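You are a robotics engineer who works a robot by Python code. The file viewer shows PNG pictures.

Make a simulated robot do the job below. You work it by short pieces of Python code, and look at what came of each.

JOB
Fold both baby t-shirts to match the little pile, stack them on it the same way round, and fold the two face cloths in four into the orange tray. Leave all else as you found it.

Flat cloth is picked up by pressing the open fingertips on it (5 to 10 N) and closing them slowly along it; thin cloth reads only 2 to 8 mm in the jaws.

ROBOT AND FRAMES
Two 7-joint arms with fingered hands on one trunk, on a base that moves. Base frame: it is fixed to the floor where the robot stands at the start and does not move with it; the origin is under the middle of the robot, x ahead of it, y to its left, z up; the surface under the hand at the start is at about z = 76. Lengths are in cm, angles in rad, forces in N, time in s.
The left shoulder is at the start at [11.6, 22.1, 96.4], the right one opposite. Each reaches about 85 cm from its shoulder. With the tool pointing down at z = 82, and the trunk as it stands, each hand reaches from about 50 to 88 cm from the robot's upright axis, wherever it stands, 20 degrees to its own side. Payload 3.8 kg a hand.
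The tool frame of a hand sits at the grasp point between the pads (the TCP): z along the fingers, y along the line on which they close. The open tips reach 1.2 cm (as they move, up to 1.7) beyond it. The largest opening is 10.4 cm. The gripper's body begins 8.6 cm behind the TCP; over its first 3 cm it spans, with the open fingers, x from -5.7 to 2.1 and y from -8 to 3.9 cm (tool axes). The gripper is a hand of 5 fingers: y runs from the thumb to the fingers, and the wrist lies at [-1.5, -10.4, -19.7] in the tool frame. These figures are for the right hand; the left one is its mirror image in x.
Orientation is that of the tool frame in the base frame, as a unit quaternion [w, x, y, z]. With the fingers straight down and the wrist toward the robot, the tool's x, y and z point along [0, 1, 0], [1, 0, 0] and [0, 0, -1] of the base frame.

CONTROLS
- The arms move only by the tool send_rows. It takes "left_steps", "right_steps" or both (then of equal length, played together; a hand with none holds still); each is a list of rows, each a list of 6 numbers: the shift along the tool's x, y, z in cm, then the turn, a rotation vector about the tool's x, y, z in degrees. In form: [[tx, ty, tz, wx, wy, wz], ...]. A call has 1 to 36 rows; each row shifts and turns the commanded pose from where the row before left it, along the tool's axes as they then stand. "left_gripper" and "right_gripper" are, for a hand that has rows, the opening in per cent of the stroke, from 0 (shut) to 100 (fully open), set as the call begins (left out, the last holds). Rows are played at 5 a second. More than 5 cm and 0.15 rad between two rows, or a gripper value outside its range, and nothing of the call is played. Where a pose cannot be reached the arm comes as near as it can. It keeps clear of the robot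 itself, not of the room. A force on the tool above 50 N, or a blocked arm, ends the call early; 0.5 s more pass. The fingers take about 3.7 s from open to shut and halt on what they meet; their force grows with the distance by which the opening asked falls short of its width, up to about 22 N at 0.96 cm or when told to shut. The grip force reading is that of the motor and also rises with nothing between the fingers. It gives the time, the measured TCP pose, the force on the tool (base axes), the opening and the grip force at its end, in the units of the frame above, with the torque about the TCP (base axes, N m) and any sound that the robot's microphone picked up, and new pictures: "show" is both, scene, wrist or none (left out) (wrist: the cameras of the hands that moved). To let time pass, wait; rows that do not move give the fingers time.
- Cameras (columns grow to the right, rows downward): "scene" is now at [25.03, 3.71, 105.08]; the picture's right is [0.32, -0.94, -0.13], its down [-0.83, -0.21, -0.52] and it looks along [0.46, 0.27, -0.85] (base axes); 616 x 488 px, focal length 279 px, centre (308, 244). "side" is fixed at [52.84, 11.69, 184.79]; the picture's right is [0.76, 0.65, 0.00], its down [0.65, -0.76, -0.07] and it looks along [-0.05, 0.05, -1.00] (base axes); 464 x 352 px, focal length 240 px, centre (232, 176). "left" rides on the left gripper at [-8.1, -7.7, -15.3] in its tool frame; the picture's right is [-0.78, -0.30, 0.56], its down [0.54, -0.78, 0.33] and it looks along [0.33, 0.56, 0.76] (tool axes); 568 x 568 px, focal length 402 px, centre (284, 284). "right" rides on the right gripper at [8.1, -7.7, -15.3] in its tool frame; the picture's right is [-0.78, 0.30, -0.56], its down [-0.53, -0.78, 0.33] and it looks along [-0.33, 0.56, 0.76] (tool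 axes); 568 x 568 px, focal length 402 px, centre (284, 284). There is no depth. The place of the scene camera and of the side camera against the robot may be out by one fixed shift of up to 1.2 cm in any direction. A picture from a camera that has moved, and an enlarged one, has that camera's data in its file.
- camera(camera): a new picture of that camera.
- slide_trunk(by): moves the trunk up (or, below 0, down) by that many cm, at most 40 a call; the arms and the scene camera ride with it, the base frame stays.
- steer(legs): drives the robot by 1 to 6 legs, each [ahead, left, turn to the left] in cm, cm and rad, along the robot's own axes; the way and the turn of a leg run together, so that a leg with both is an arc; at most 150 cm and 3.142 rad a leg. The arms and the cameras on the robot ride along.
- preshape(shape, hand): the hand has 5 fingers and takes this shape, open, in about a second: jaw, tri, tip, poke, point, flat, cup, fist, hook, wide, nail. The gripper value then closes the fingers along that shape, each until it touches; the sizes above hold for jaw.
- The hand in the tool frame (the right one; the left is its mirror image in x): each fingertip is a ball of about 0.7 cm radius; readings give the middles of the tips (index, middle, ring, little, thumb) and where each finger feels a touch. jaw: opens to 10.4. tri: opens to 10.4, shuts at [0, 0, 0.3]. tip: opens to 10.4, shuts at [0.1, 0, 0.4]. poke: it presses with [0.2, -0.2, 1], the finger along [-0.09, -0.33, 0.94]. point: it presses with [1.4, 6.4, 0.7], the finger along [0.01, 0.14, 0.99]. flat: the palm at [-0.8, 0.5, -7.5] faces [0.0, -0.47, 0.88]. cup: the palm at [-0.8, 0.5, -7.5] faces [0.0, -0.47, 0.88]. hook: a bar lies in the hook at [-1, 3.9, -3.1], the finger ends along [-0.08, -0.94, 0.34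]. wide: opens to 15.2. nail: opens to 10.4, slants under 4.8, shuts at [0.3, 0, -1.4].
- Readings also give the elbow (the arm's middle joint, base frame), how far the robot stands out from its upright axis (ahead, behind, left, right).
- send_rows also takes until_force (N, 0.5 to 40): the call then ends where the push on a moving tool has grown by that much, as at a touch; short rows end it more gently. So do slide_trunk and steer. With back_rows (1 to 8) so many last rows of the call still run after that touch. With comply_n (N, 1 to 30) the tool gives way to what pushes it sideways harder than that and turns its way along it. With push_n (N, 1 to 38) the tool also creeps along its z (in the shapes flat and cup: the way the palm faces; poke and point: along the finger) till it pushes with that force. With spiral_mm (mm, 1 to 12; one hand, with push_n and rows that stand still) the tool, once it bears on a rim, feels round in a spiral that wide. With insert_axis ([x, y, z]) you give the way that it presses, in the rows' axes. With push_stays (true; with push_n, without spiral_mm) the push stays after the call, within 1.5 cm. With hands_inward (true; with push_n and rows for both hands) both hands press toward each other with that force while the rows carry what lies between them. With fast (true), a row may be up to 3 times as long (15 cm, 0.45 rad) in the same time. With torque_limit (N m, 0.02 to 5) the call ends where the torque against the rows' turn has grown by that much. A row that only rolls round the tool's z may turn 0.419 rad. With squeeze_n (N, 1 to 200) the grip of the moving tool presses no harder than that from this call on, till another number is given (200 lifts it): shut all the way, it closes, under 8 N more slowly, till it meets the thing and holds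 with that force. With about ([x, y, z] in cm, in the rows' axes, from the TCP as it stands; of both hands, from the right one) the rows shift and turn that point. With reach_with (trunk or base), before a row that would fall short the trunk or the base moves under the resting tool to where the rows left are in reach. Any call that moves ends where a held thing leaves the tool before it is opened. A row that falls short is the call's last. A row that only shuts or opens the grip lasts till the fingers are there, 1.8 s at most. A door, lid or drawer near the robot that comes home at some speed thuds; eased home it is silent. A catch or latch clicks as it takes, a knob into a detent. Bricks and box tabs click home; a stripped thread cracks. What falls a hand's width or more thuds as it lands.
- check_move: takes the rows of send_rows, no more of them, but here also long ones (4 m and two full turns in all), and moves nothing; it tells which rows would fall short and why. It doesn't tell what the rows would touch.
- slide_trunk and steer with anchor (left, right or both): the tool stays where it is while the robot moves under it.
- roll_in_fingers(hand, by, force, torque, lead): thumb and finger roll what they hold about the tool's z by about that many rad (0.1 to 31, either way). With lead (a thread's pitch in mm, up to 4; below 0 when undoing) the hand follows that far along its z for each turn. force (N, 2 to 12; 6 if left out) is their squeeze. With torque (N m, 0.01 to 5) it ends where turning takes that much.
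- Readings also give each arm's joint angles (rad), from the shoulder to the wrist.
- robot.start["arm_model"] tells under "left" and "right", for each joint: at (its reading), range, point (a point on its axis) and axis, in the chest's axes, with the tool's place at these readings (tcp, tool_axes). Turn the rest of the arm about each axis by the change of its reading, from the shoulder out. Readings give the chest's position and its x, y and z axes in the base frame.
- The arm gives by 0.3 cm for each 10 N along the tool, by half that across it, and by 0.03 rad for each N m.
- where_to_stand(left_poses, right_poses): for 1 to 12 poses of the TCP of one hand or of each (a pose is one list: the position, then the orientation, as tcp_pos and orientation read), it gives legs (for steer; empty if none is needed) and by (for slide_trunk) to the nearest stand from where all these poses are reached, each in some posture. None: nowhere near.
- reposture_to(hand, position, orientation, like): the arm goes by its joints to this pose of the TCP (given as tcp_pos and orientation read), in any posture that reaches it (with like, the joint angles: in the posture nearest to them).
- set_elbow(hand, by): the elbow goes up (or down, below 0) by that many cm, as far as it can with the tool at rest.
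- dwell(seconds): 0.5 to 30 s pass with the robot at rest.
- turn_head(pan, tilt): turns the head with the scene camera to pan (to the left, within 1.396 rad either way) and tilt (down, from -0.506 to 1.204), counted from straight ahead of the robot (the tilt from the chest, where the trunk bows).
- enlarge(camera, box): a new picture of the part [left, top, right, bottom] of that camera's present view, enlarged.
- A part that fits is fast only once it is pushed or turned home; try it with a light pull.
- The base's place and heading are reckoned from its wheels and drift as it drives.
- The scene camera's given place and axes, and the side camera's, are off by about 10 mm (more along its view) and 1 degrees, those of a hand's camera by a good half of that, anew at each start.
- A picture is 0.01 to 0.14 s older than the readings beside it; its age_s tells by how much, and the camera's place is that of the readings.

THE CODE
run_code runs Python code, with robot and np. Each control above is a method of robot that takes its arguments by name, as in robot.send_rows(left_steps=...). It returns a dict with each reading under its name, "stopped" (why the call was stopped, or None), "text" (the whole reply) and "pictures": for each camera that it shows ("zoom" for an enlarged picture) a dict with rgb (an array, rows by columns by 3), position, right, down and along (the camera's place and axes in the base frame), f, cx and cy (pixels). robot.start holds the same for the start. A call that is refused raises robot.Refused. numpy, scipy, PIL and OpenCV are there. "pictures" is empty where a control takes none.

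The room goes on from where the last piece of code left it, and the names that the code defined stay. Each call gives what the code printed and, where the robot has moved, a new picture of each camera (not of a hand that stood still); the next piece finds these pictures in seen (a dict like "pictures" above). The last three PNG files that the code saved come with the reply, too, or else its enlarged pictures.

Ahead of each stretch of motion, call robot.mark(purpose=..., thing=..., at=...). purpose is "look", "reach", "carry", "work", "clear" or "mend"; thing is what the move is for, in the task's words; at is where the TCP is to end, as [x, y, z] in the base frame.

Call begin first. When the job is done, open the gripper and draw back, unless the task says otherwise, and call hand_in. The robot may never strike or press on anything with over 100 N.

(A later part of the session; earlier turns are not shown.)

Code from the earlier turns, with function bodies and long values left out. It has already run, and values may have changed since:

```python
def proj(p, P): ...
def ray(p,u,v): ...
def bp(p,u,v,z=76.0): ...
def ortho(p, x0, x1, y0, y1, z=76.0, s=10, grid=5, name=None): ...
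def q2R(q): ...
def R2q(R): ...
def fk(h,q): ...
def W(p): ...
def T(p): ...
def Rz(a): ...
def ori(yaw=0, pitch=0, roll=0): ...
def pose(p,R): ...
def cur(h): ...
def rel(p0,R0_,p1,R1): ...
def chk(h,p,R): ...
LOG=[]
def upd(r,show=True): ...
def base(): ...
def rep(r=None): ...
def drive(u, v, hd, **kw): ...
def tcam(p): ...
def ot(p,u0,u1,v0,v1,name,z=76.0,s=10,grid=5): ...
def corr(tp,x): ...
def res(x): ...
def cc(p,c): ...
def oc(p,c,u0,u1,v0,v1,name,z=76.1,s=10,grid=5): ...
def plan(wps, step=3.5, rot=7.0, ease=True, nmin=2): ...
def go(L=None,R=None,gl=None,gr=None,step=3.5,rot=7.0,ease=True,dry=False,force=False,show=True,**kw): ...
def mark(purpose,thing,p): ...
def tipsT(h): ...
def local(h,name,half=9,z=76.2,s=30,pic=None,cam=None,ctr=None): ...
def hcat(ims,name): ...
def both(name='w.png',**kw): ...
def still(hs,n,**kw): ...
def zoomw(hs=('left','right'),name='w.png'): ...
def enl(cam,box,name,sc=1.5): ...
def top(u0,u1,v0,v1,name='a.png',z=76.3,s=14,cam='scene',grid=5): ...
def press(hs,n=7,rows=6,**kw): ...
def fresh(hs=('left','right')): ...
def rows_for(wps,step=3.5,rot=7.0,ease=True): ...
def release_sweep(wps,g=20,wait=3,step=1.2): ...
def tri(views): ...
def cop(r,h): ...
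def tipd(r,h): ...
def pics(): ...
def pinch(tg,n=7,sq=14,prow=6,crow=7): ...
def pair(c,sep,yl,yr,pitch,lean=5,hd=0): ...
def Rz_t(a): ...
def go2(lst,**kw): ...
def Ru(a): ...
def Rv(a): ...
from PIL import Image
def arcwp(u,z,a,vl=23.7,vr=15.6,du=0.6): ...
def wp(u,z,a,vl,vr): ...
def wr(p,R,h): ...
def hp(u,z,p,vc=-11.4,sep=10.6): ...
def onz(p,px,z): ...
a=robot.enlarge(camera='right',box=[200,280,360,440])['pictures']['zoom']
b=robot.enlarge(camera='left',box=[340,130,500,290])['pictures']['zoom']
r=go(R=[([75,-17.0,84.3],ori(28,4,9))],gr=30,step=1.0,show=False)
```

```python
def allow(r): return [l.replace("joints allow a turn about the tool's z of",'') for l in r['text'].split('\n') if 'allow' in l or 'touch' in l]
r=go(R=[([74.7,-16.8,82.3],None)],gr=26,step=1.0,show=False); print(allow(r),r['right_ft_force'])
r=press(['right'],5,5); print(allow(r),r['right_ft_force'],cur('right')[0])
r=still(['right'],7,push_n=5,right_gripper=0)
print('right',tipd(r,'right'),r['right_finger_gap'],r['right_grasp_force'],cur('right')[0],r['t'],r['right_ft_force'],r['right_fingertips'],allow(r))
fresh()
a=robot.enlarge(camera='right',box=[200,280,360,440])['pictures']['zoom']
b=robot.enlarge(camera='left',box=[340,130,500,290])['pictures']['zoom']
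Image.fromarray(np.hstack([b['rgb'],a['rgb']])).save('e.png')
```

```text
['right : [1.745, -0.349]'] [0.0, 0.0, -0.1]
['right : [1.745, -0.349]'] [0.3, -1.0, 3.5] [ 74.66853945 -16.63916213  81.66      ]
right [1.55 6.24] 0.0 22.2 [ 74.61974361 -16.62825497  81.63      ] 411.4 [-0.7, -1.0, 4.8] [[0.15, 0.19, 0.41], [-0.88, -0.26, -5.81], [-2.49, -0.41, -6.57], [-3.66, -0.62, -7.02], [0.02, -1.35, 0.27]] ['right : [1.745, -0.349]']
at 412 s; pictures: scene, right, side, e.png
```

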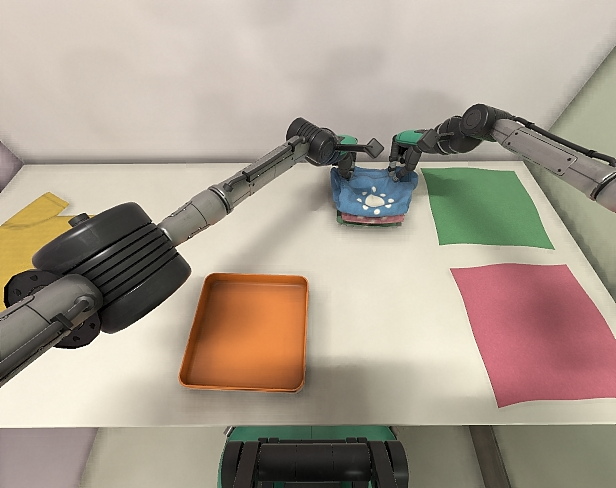

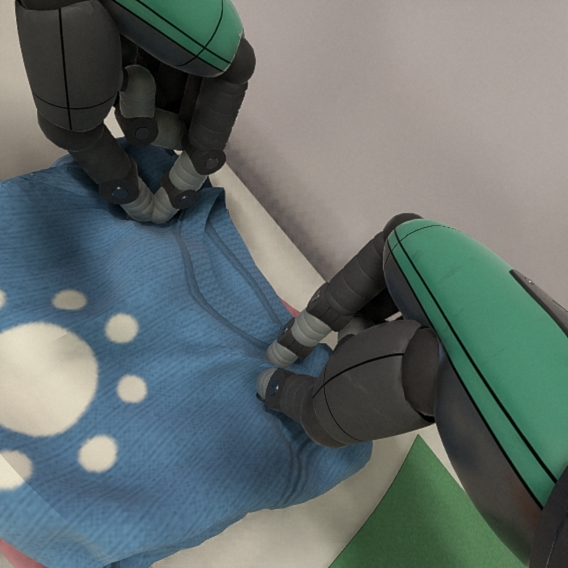

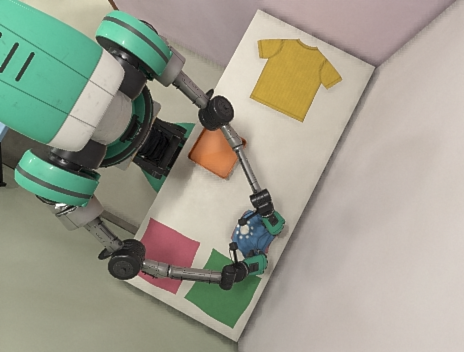

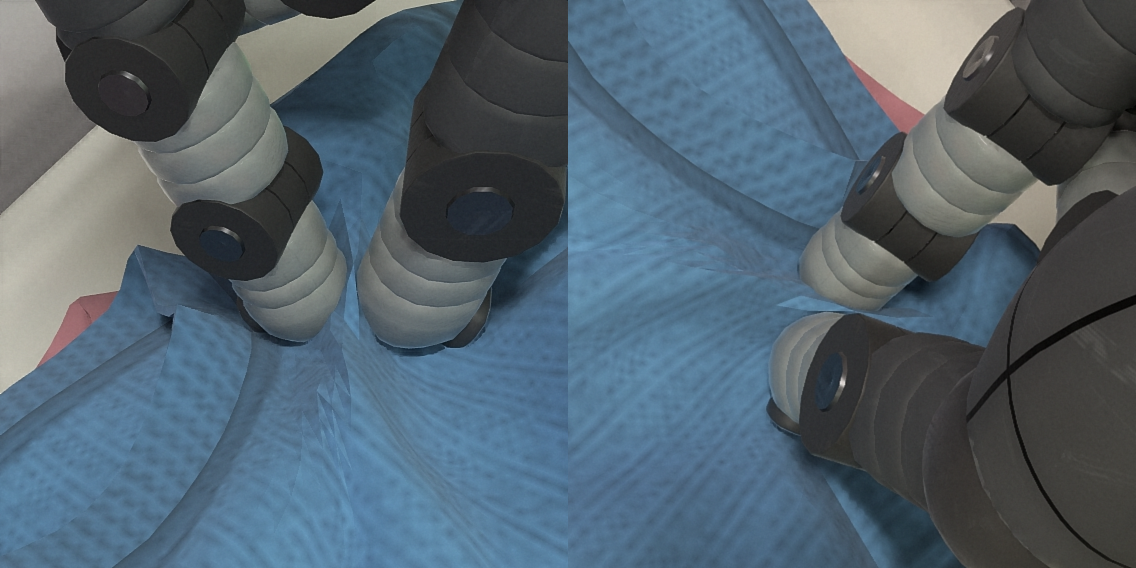

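```python
r=release_sweep({'left':[([74.6,-6.8,83.6],ori(-18,6,-10)),([74.2,-6.6,83.6],ori(-16,5,-9))]},g=28,wait=0,step=0.5)
r=go(L=[([74.2,-6.6,82.3],None)],step=1.0,show=False); print(allow(r),r['left_ft_force'],r['left_finger_gap'])
r=press(['left'],7,6); print(allow(r),r['left_ft_force'],cur('left')[0],cop(r,'left'),r['left_finger_gap'])
fresh()
a=robot.enlarge(camera='right',box=[70,120,250,300])['pictures']['zoom']
b=robot.enlarge(camera='left',box=[190,270,370,450])['pictures']['zoom']
Image.fromarray(np.hstack([b['rgb'],a['rgb']])).save('e.png')
```

```text
left tcp [74.2 -6.5 83.3] F [ 0.4 -0.8  0.2] gap 2.92 gf 0.2 elb [ 38.  21. 106.] q [ 1.11 -0.   -1.1   0.83  0.63 -0.79  0.59]
right tcp [ 74.7 -16.6  81.6] F [-1.5 -0.9  5.3] gap 0.0 gf 21.6 elb [ 35. -34. 108.] q [ 1.13  0.58 -1.19  0.95  1.53 -0.72 -0.3 ]
t 413.2 base [ 8.8  1.9 -0.1] chest [  8.4   1.9 120. ]
['left : [0.349, -0.698]'] [0.0, -0.4, 1.4] 2.92
['left : [0.349, -0.698]'] [-0.9, 0.2, 6.6] [74.13738392 -6.77575127 82.07      ] (np.float64(2.3), np.float64(-2.1), np.float64(6.6)) 2.68
at 416 s; pictures: scene, left, side, e.png
```

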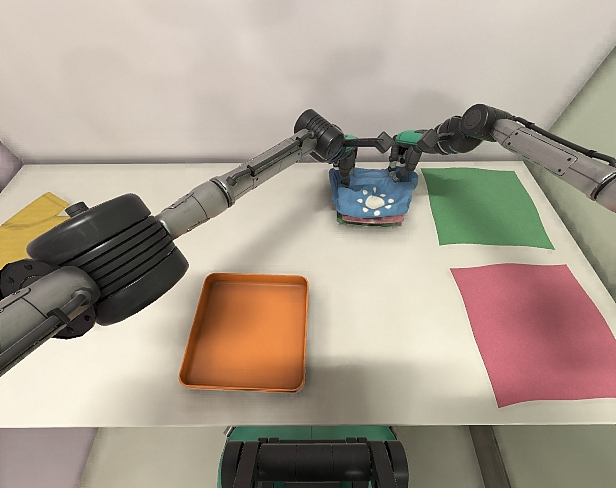

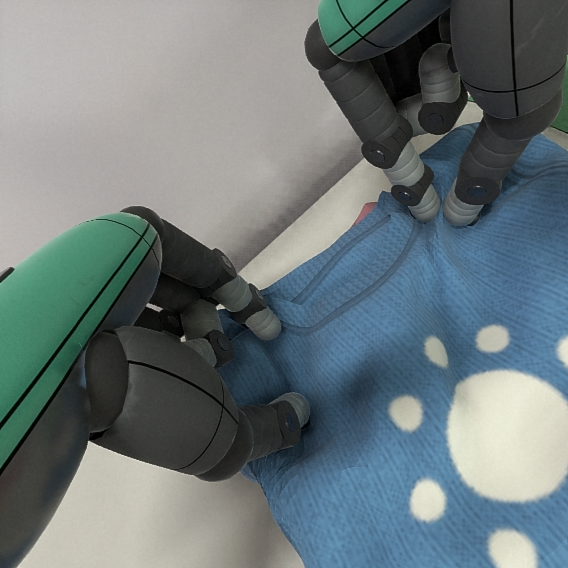

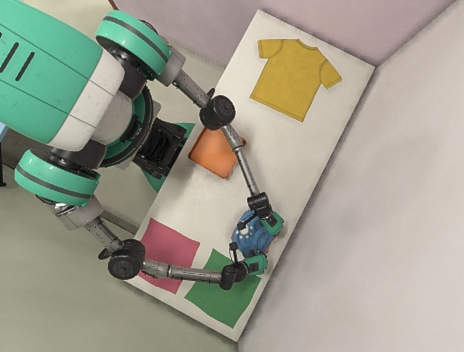

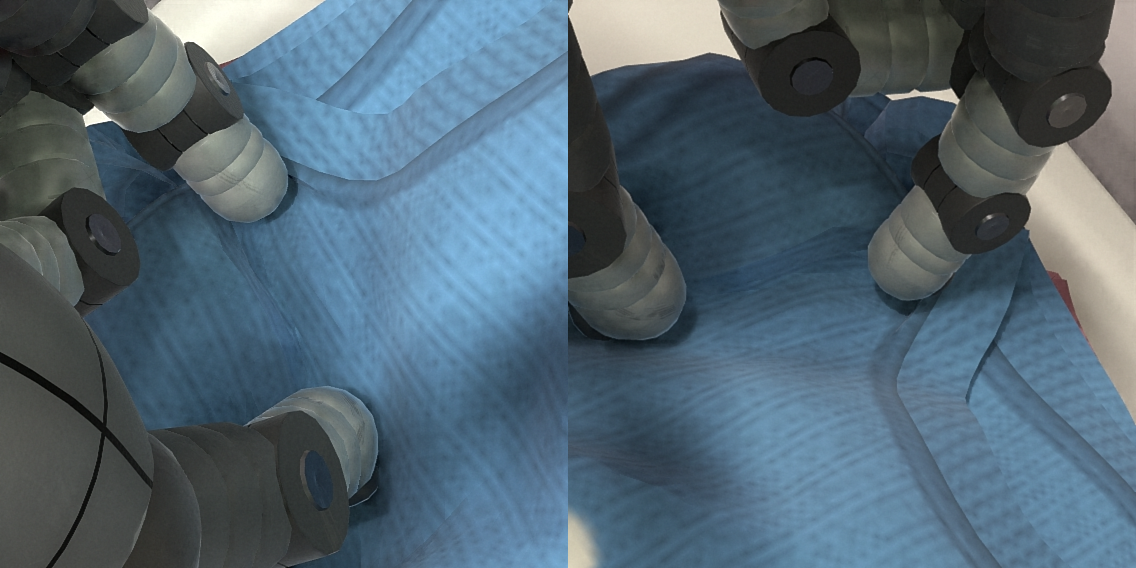

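```python
r=still(['left'],8,push_n=7,left_gripper=0)
print('left',tipd(r,'left'),r['left_finger_gap'],r['left_grasp_force'],cur('left')[0],r['t'],r['left_ft_force'],r['left_fingertips'],allow(r))
fresh()
a=robot.enlarge(camera='right',box=[70,120,250,300])['pictures']['zoom']
b=robot.enlarge(camera='left',box=[190,270,370,450])['pictures']['zoom']
Image.fromarray(np.hstack([b['rgb'],a['rgb']])).save('e.png')
```

```text
left [0.83 6.28] 0.0 22.0 [74.05563748 -7.09562237 81.8       ] 419.6 [-1.6, -1.8, 8.0] [[-0.3, -0.21, 0.22], [0.87, -0.27, -5.93], [2.45, -0.42, -6.55], [3.69, -0.55, -7.1], [0.15, -0.9, 0.28]] ['left : [0.349, -0.698]']
at 420 s; pictures: scene, left, side, e.png
```

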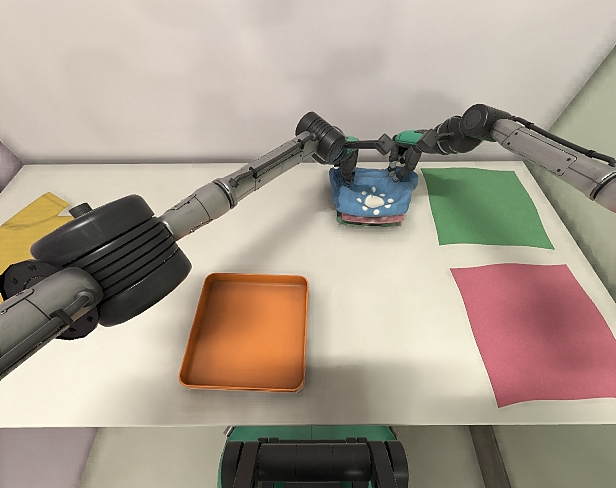

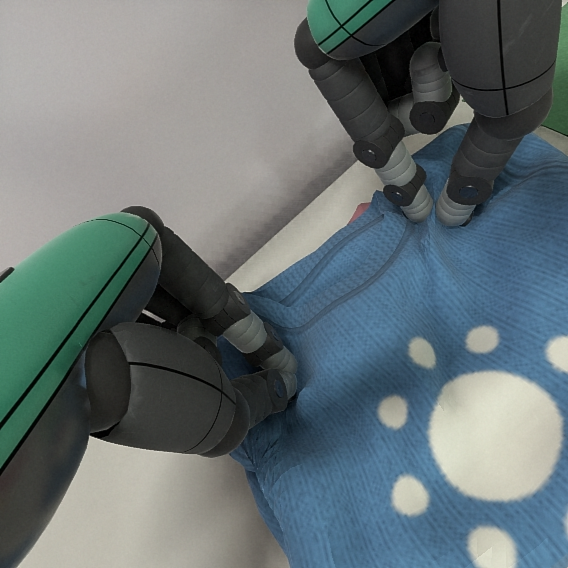

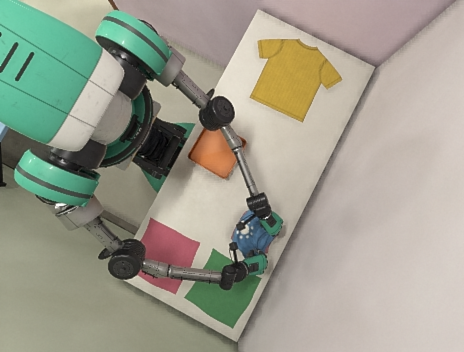

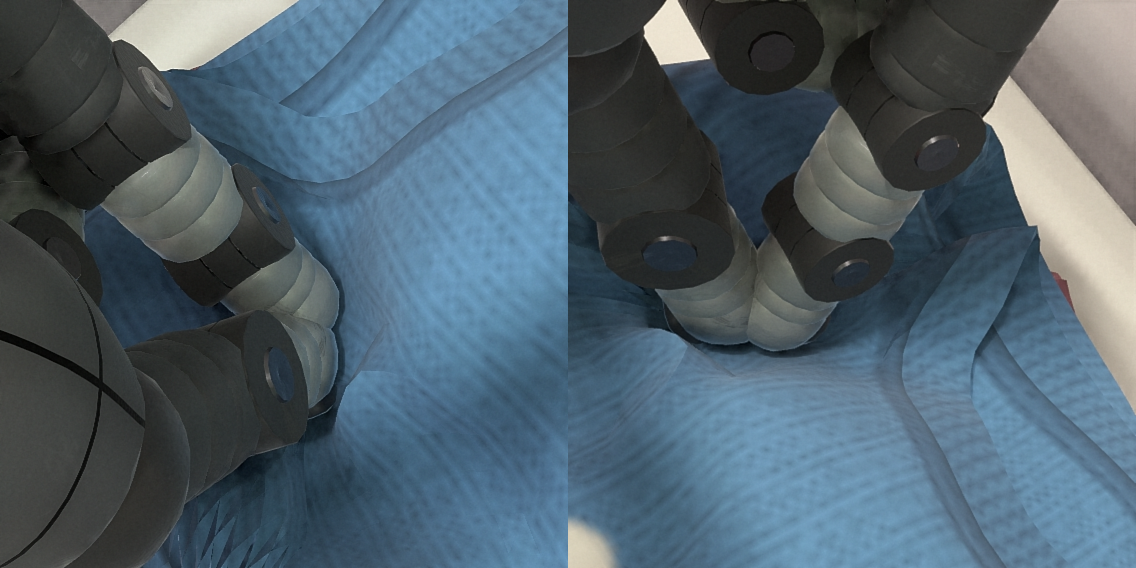

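```python
for tg,o in [([74.8,-9.3,81.4],(-30,4,-12)),([74.8,-9.3,81.4],(-25,4,-12)),([74.5,-9.3,81.4],(-28,2,-10)),([74,-9.3,81.4],(-28,2,-12)),([74,-9.3,81.4],(-35,2,-10))]:
    print(tg,o,round(np.linalg.norm(wr(tg,ori(*o),'left')-np.array([12.3,24,119.5])),1))
    go(L=[([74.3,-7.5,84],None),(np.array(tg)+[0,0,2],ori(*o)),(tg,ori(*o))],dry=True)
top(56,88,-28,4,'t.png',z=81.5,s=22,grid=2,cam='side')
```

```text
[74.8, -9.3, 81.4] (-30, 4, -12) 62.9
CHECK 5 left hand would fall short: row 5 (row 5: the arm is stretched; short by 1.6 cm and 0.0 rad; the last pose is in reach with the trunk moved by -10.0 cm; with reach_with the robot looks for a place from which the rows are in reach)
left fingertips at the last pose, as now bent (base frame): [[74.9, 7.3, 80.8], [75.2, 9.7, 86.5], [75.5, 11.4, 86.8], [75.8, 12.7, 87.0], [74.3, 8.0, 80.7]]
[74.8, -9.3, 81.4] (-25, 4, -12) 62.3
CHECK 5 ok
[74.5, -9.3, 81.4] (-28, 2, -10) 62.7
CHECK 5 left hand would fall short: row 5 (row 5: the arm is stretched; short by 1.4 cm and 0.0 rad; the last pose is in reach with the trunk moved by -10.0 cm; with reach_with the robot looks for a place from which the rows are in reach)
left fingertips at the last pose, as now bent (base frame): [[74.6, 7.2, 80.8], [75.0, 9.4, 86.6], [75.2, 11.1, 86.9], [75.4, 12.3, 87.2], [74.0, 7.9, 80.7]]
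[74, -9.3, 81.4] (-28, 2, -12) 62.4
CHECK 5 ok
[74, -9.3, 81.4] (-35, 2, -10) 63.0
CHECK 6 left hand would fall short: row 6 (row 6: the arm is stretched; short by 1.3 cm and 0.0 rad; the last pose is in reach with the trunk moved by -10.0 cm; with reach_with the robot looks for a place from which the rows are in reach)
left fingertips at the last pose, as now bent (base frame): [[74.0, 7.2, 80.8], [74.7, 9.3, 86.6], [75.2, 10.9, 86.9], [75.5, 12.1, 87.2], [73.6, 7.9, 80.7]]
at 420 s; pictures: scene, side, t.png
```

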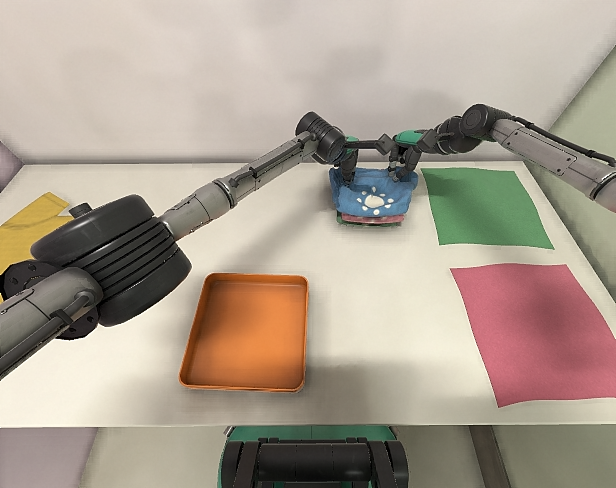

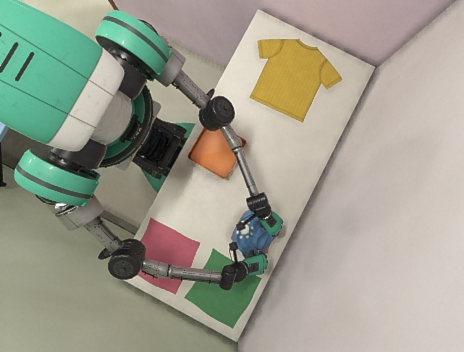

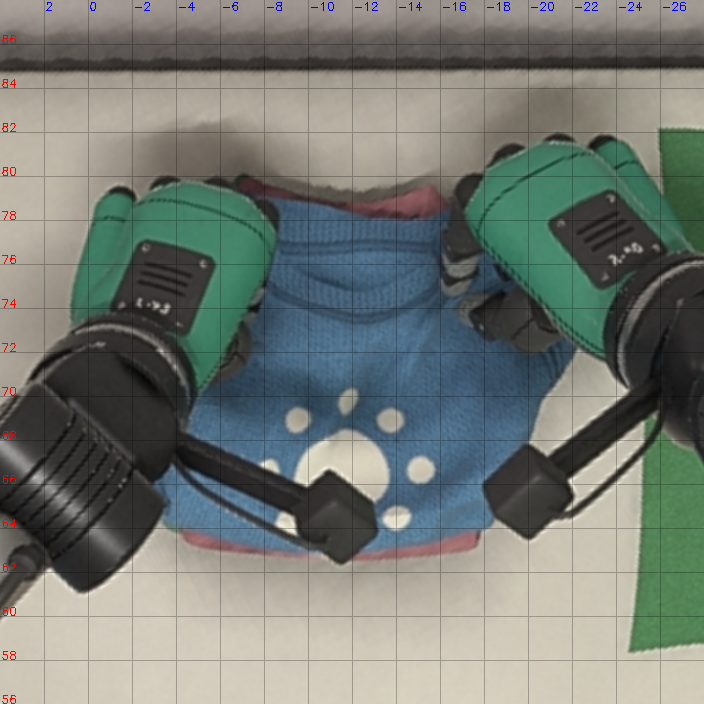

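```python
o=ori(-19,4,-16); tg=[74.2,-9.4,82.2]
print(round(np.linalg.norm(wr([74.2,-9.4,81.3],o,'left')-np.array([12.3,24,119.5])),1))
r=go(L=[([74.0,-7.3,83.6],None),([74.2,-9.4,83.8],o),(tg,o)],gl=26,step=0.9,show=False)
if r:
    print(allow(r),r['left_ft_force'],r['left_finger_gap'])
    r=press(['left'],6,6); print(allow(r),r['left_ft_force'],cur('left')[0],cop(r,'left'),r['left_finger_gap'])
    r=still(['left'],8,push_n=6,left_gripper=0)
    print('left',tipd(r,'left'),r['left_finger_gap'],r['left_grasp_force'],cur('left')[0],r['t'],r['left_ft_force'],r['left_fingertips'],allow(r))
    fresh()
    a=robot.enlarge(camera='right',box=[90,130,290,330])['pictures']['zoom']
    b=robot.enlarge(camera='left',box=[190,270,370,450])['pictures']['zoom']
    Image.fromarray(np.hstack([b['rgb'],a['rgb']])).save('e.png')
```

```text
61.4
['left : [0.0, -0.524]'] [-1.0, 0.5, 4.8] 2.77
['left : [0.0, -0.524]'] [-0.1, 0.5, 6.6] [74.3133999  -9.15136032 81.77      ] (np.float64(1.2), np.float64(-2.6), np.float64(6.5)) 1.58
left [1.28 5.94] 0.68 21.7 [74.32740737 -9.22621879 81.65      ] 425.3 [-1.9, 0.5, 5.7] [[-0.18, 0.55, 0.2], [0.88, -0.32, -5.76], [2.5, -0.34, -6.61], [3.8, -0.5, -7.12], [-0.06, -0.72, 0.09]] ['left : [0.0, -0.524]']
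at 425 s; pictures: scene, left, side, e.png
```

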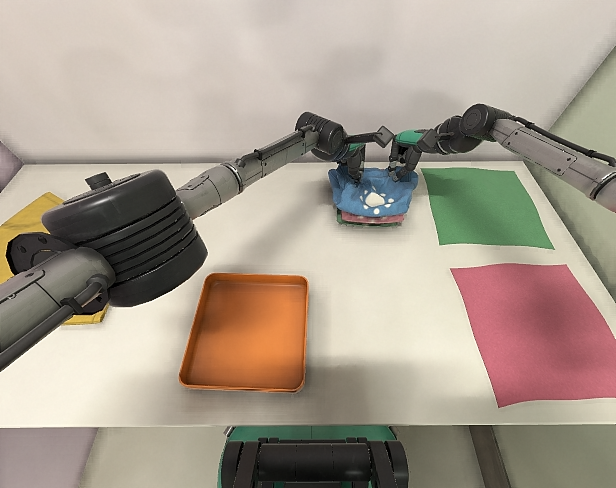

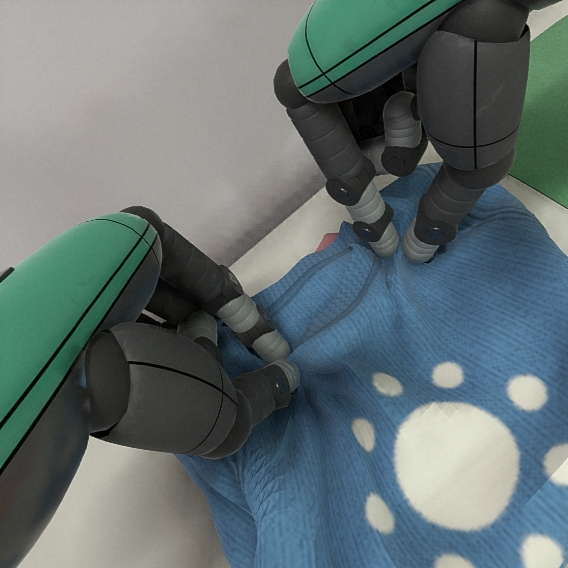

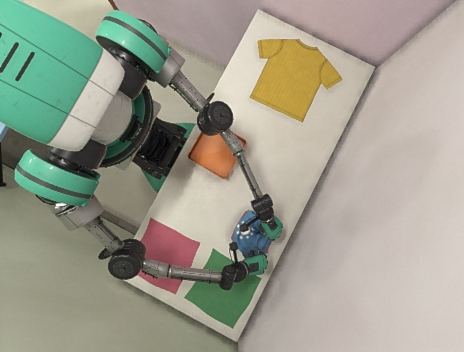

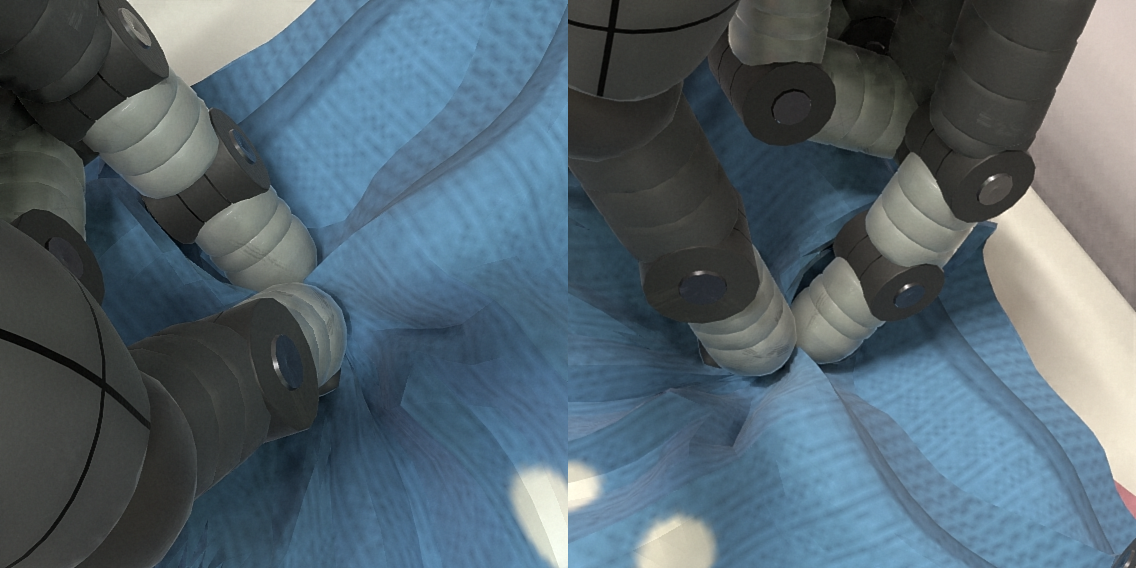

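```python
RL0=cur('left')[1]; RR0=cur('right')[1]
def aw(u,z,a,vl=-9.2,vr=-16.6): return ([u,vl,z],Rv(a)@RL0),([u+0.2,vr,z],Rv(a)@RR0)
mark('mend','blue t-shirt',[52,-12.5,78.5])
r=go2([aw(73.8,85,-4),aw(71,89.5,-9),aw(67,92,-14)],step=1.3)
fresh(); Image.fromarray(np.hstack([seen['left']['rgb'],seen['right']['rgb']])).save('raw.png')
top(50,88,-30,6,'t.png',z=81.5,s=18,grid=2,cam='side')
if r: print(tipd(r,'left'),tipd(r,'right'))
```

```text
STOPPED: stopped in row 6 (left hand): the held thing left the tool; the commanded pose is now the measured one
left tcp [73.  -9.2 86.6] F [-0.1 -0.6  0.6] gap 0.0 gf 11.5 elb [ 40.  24. 108.] q [ 1.25  0.1  -1.39  1.    0.79 -0.67  0.8 ]
right tcp [ 73.1 -16.6  86.6] F [-0.3  0.1 -0.9] gap 0.0 gf 21.7 elb [ 33. -38. 109.] q [ 1.13  0.76 -1.2   1.28  1.38 -0.66 -0.08]
t 426.7 base [ 8.8  1.9 -0.1] chest [  8.4   1.9 120. ]
[1.38 5.15] [1.55 6.24]
at 427 s; pictures: scene, right, left, side, raw.png, t.png
```

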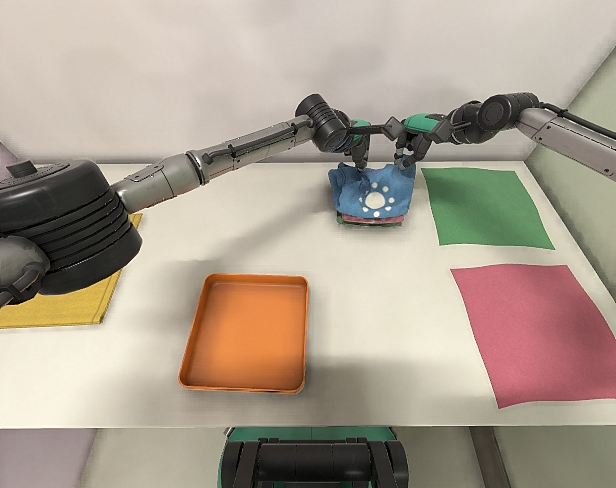

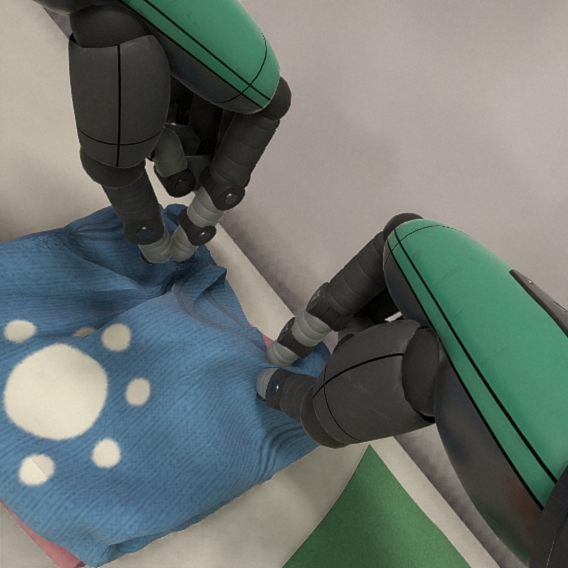

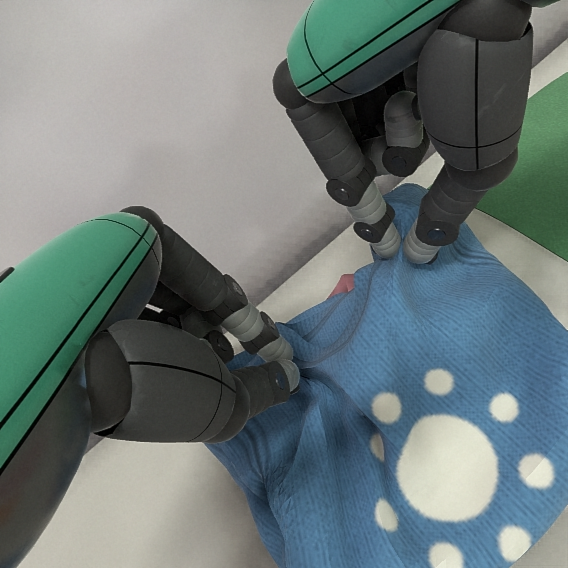

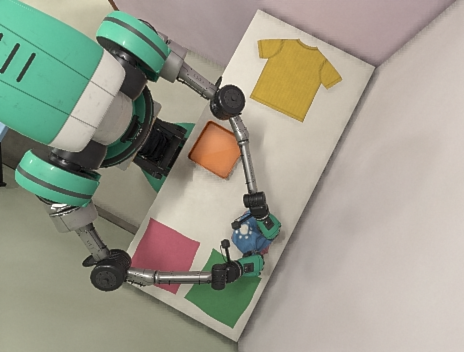

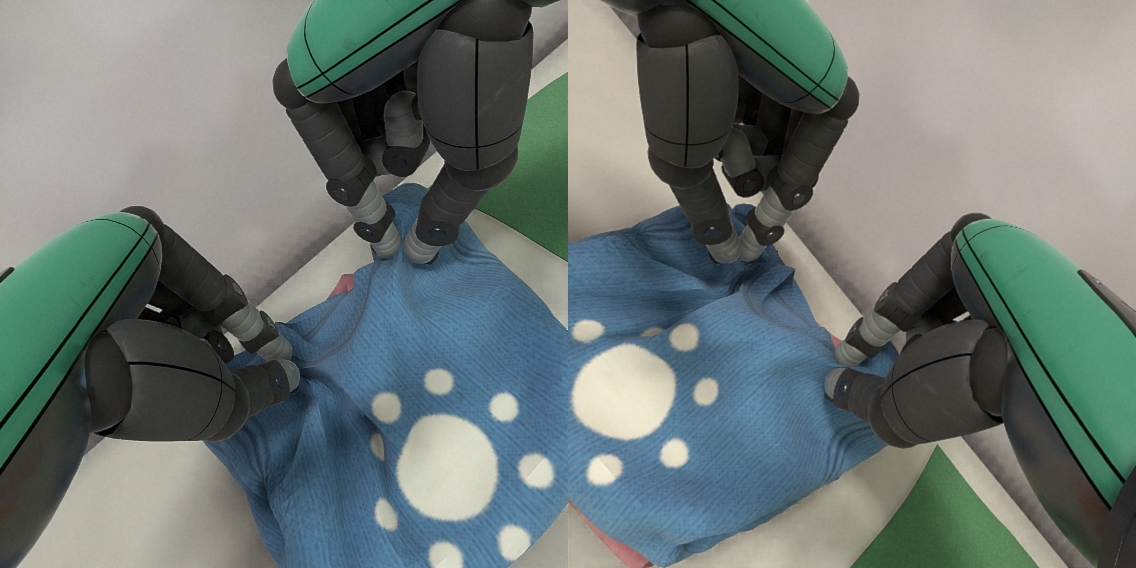

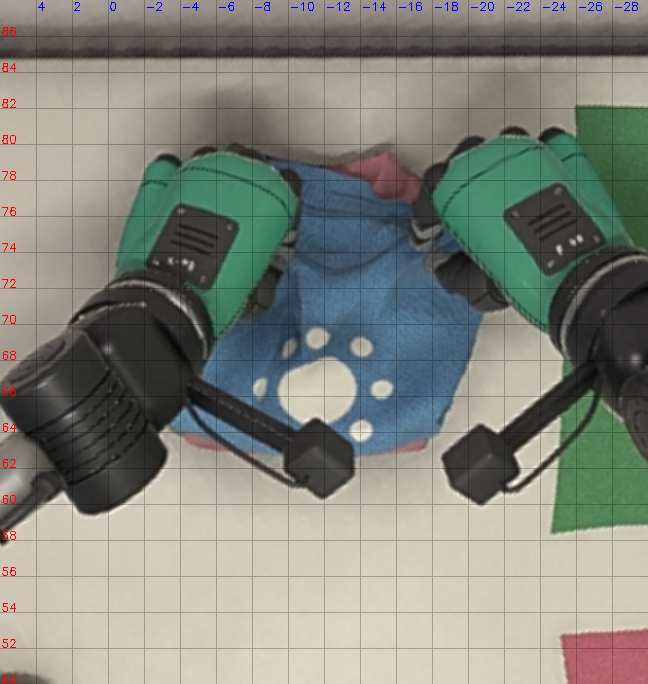

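```python
r=go(L=[([72,-5,91],ori(-22,10,-16)),([68,0,95],ori(-30,10,-16))],R=[([70.5,-16.4,90],Rv(-9)@RR0),([65.5,-16,92.8],Rv(-14)@RR0)],gl=45,step=1.5)
fresh(); Image.fromarray(np.hstack([seen['left']['rgb'],seen['right']['rgb']])).save('raw.png')
top(50,88,-30,6,'t.png',z=81.5,s=18,grid=2,cam='side')
z1=robot.enlarge(camera='scene',box=[305,120,445,235])['pictures']['zoom']; Image.fromarray(z1['rgb']).save('e.png')
```

```text
left tcp [68.1 -0.  95. ] F [ 0.1 -0.6  0.7] gap 4.77 gf 0.0 elb [ 37.  37. 111.] q [ 1.3   0.55 -1.31  1.51  1.15 -0.76  0.5 ]
right tcp [ 65.6 -16.   92.8] F [-0.2  0.2 -0.8] gap 0.0 gf 21.9 elb [ 26. -45. 111.] q [ 1.05  1.08 -1.15  1.84  1.06 -0.61  0.32]
t 429.6 base [ 8.8  1.9 -0.1] chest [  8.5   1.9 120. ]
at 430 s; pictures: scene, right, left, side, raw.png, t.png, e.png
```

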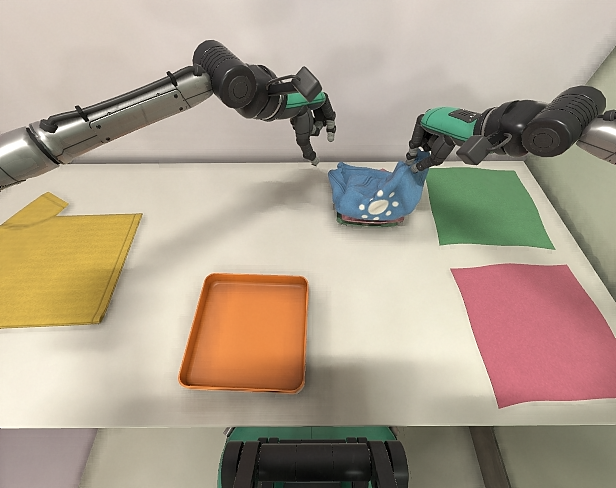

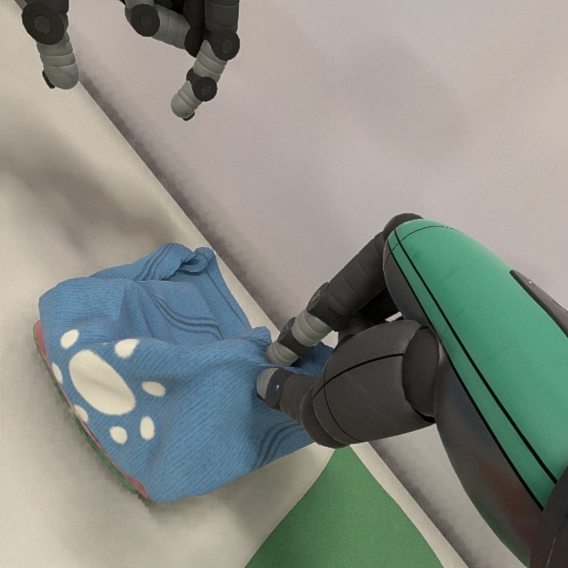

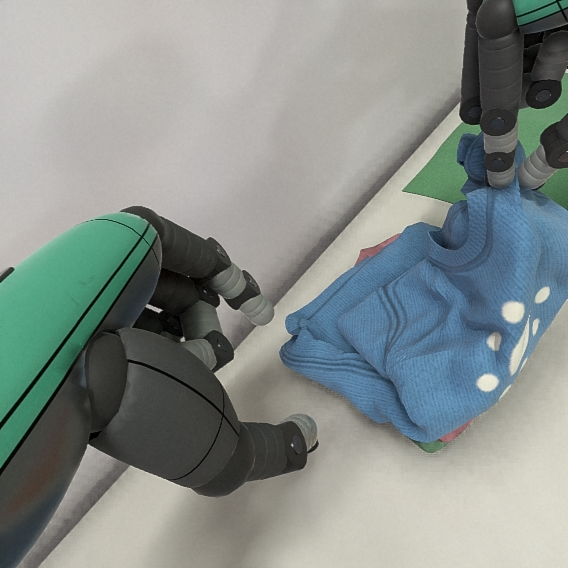

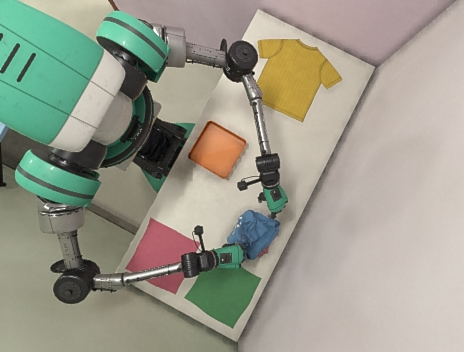

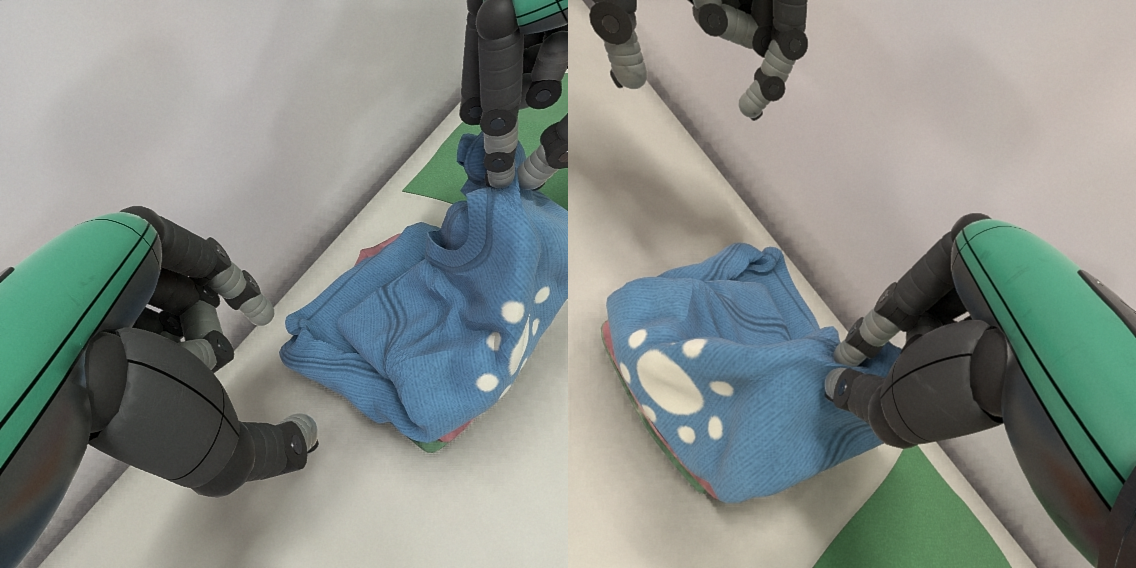

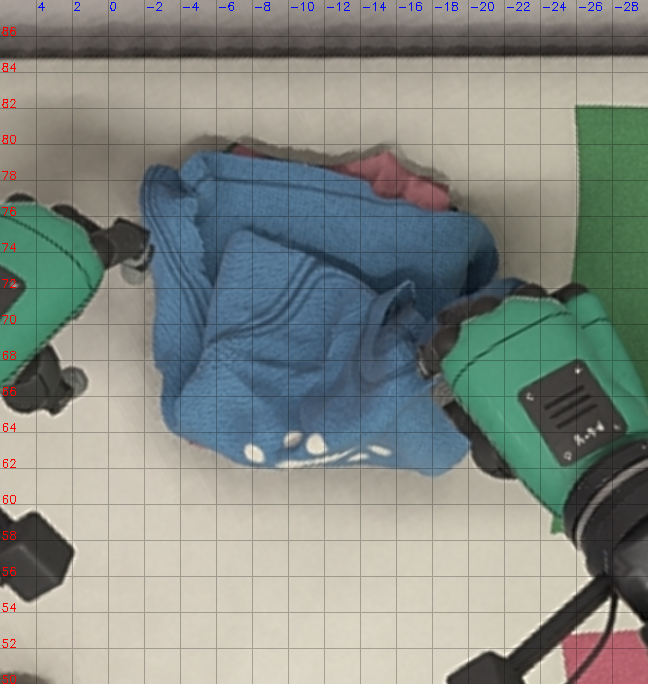

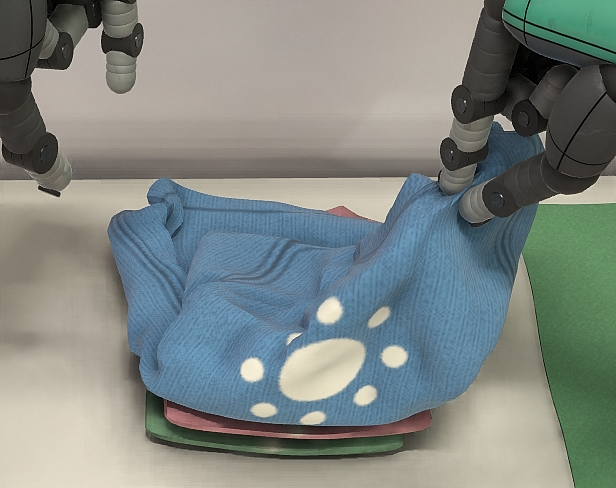

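```python
r=go(R=[([60,-15.5,91.5],Rv(-18)@RR0),([54.5,-15.5,86.5],Rv(-22)@RR0),([50.5,-15.8,80],Rv(-24)@RR0)],step=1.6)
fresh(); Image.fromarray(np.hstack([seen['left']['rgb'],seen['right']['rgb']])).save('raw.png')
top(40,88,-36,10,'t.png',z=78.5,s=16,grid=2)
```

```text
left tcp [68.1 -0.  94.9] F [-0.1 -0.6  0.6] gap 4.77 gf 0.1 elb [ 37.  37. 111.] q [ 1.3   0.55 -1.31  1.5   1.15 -0.76  0.5 ]
right tcp [ 50.5 -15.7  79.9] F [-0.2  0.6 -1.2] gap 0.0 gf 22.4 elb [ 15. -47. 108.] q [ 0.19  1.24 -0.88  2.14 -0.43 -0.37  1.37]
t 433.7 base [ 8.8  1.9 -0.1] chest [  8.5   2.  120. ]
at 434 s; pictures: scene, right, side, raw.png, t.png
```

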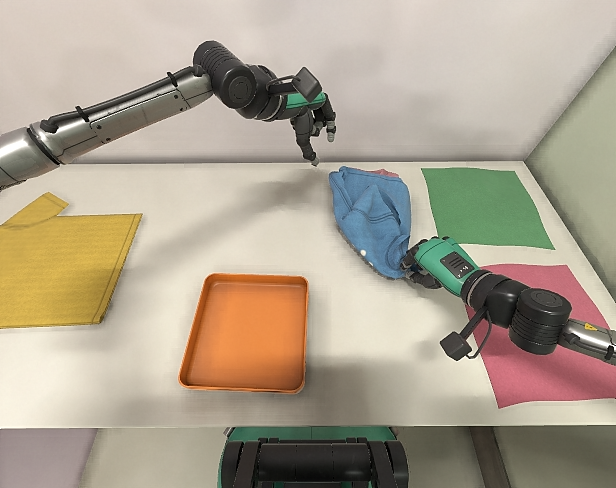

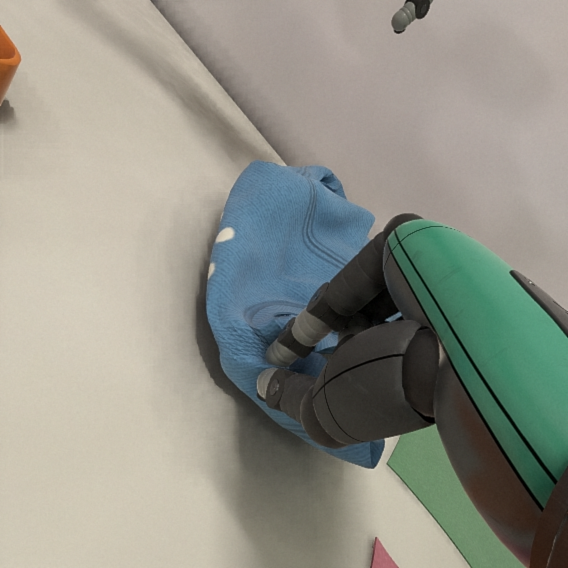

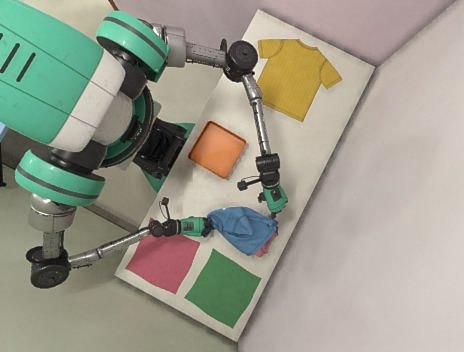

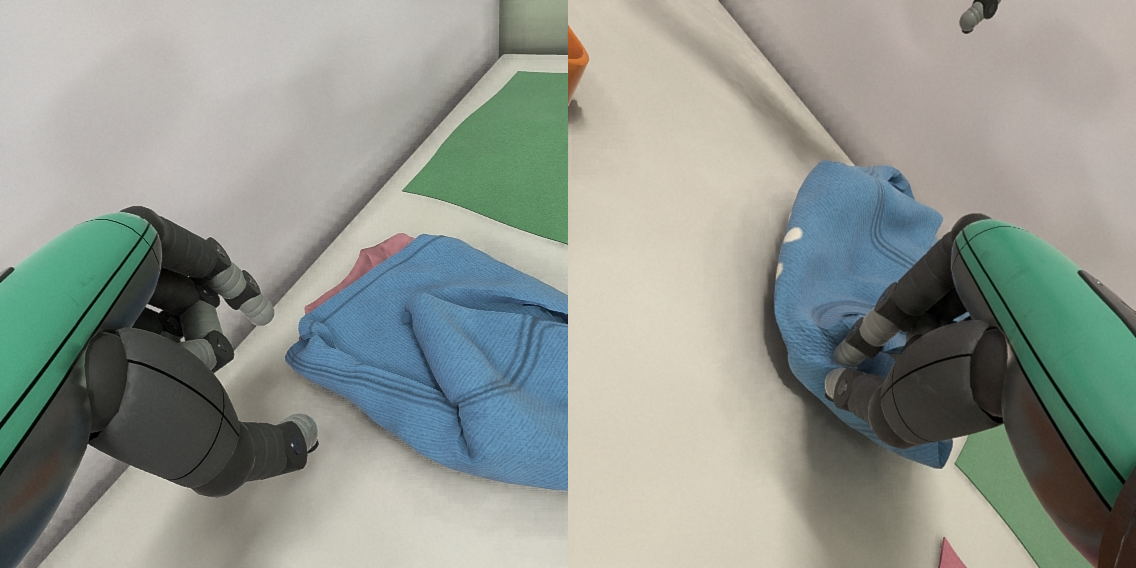

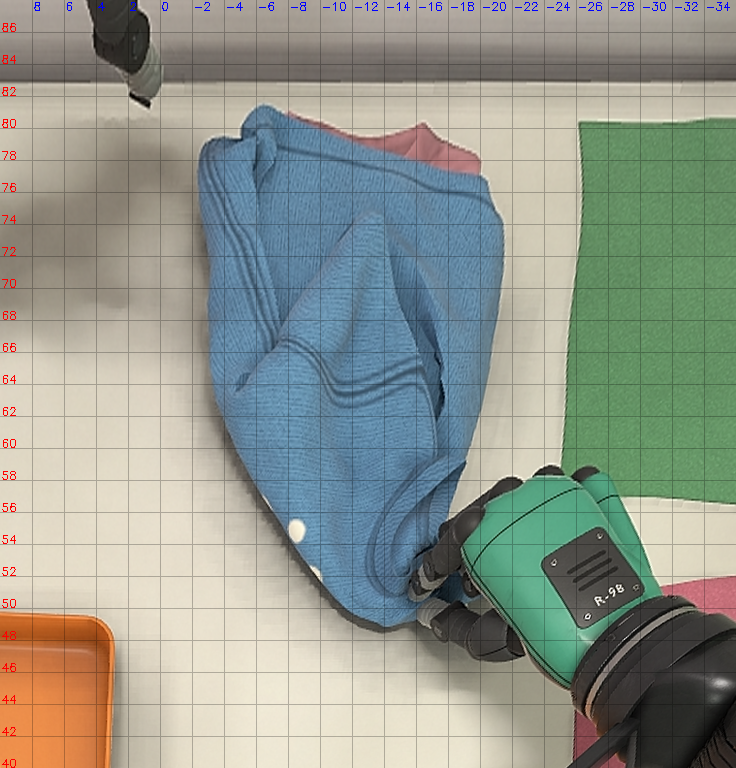

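```python
mark('mend','orange tray',[49,12.9,79.3])
OT=ori(-3,4,-4)
r=go(L=[([57,9,91],ori(-15,8,-10)),([49.3,12.9,86],OT),([49.1,12.9,82.5],OT)],gl=28,step=2.8)
if r:
    fresh(['left']); local('left','w.png',z=80.3); print(tipsT('left').round(1),allow(r))
```

```text
left tcp [49.1 13.  82.4] F [ 0.  -0.4  0.6] gap 2.86 gf 0.1 elb [ 26.  47. 107.] q [ 0.88  0.99 -1.42  2.26  0.22 -1.19  1.42]
right tcp [ 50.4 -15.8  79.9] F [-0.2  0.5 -0.6] gap 0.0 gf 22.3 elb [ 15. -47. 108.] q [ 0.19  1.24 -0.89  2.14 -0.43 -0.38  1.37]
t 436.6 base [ 8.8  1.9 -0.1] chest [  8.5   2.  120. ]
[[51.4 12.9 82.1]
 [48.4 14.2 86.9]
 [48.2 16.  87.7]
 [48.2 17.2 88.2]
 [47.  13.1 82. ]] ['left : [0.873, -1.745]']
at 437 s; pictures: scene, left, side, w.png
```

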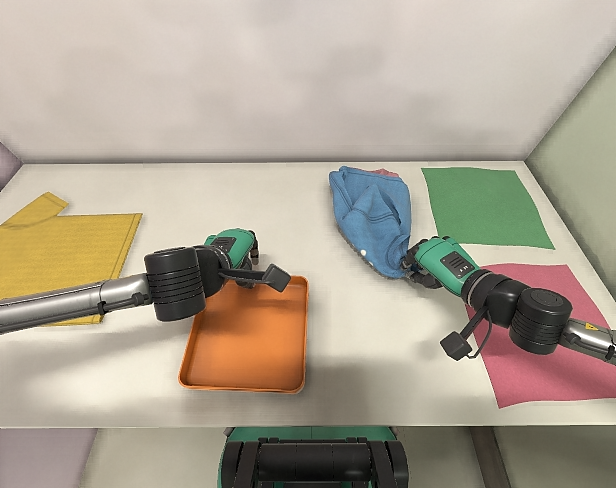

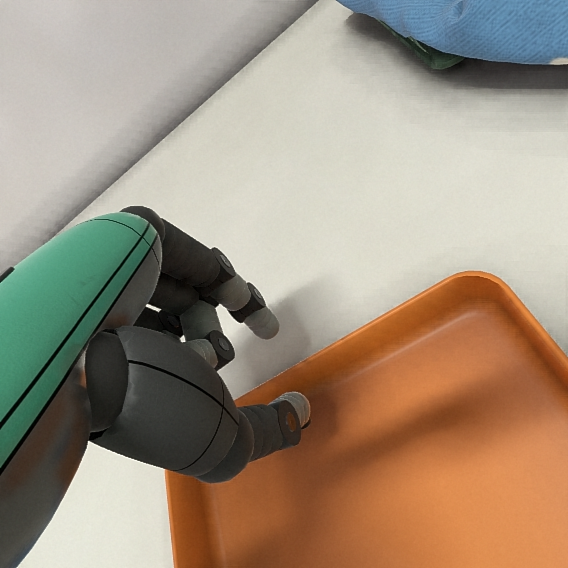

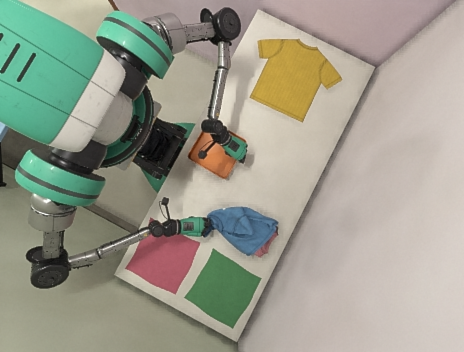

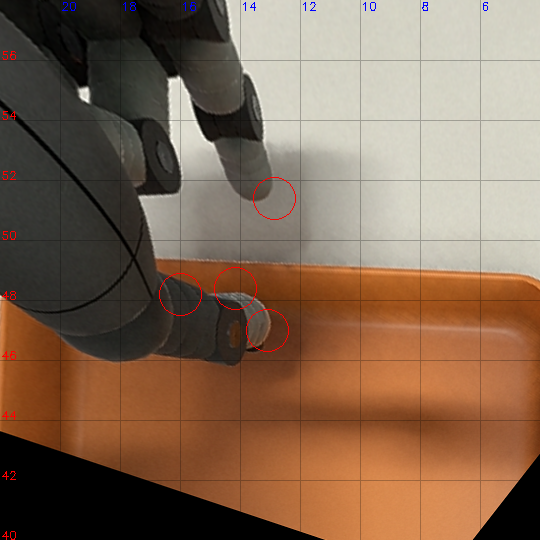

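```python
r=go(L=[([49.1,12.9,79.4],OT)],step=1.6,show=False)
r=still(['left'],5,left_gripper=0); print(r['left_finger_gap'],r['left_grasp_force'],r['left_ft_force'])
mark('mend','orange tray',[80,25,79.4])
r=go(L=[([57,15.5,79.5],OT),([69,23.5,79.5],OT),([80,25,79.5],OT)],step=2.4)
top(40,88,-6,50,'t.png',z=80.3,s=12,grid=5)
```

```text
0.11 21.7 [0.1, -0.6, 0.2]
left tcp [80.  25.1 79.6] F [-0.1 -0.6  0.3] gap 0.11 gf 22.1 elb [ 38.  34. 108.] q [ 1.22  0.46 -1.36  0.74  1.12 -0.58  0.37]
right tcp [ 50.5 -15.7  79.9] F [-0.   0.3 -0.7] gap 0.0 gf 22.8 elb [ 15. -47. 108.] q [ 0.19  1.24 -0.89  2.14 -0.43 -0.38  1.37]
t 444.3 base [ 8.8  1.9 -0.1] chest [  8.5   2.  120. ]
at 444 s; pictures: scene, left, side, t.png
```

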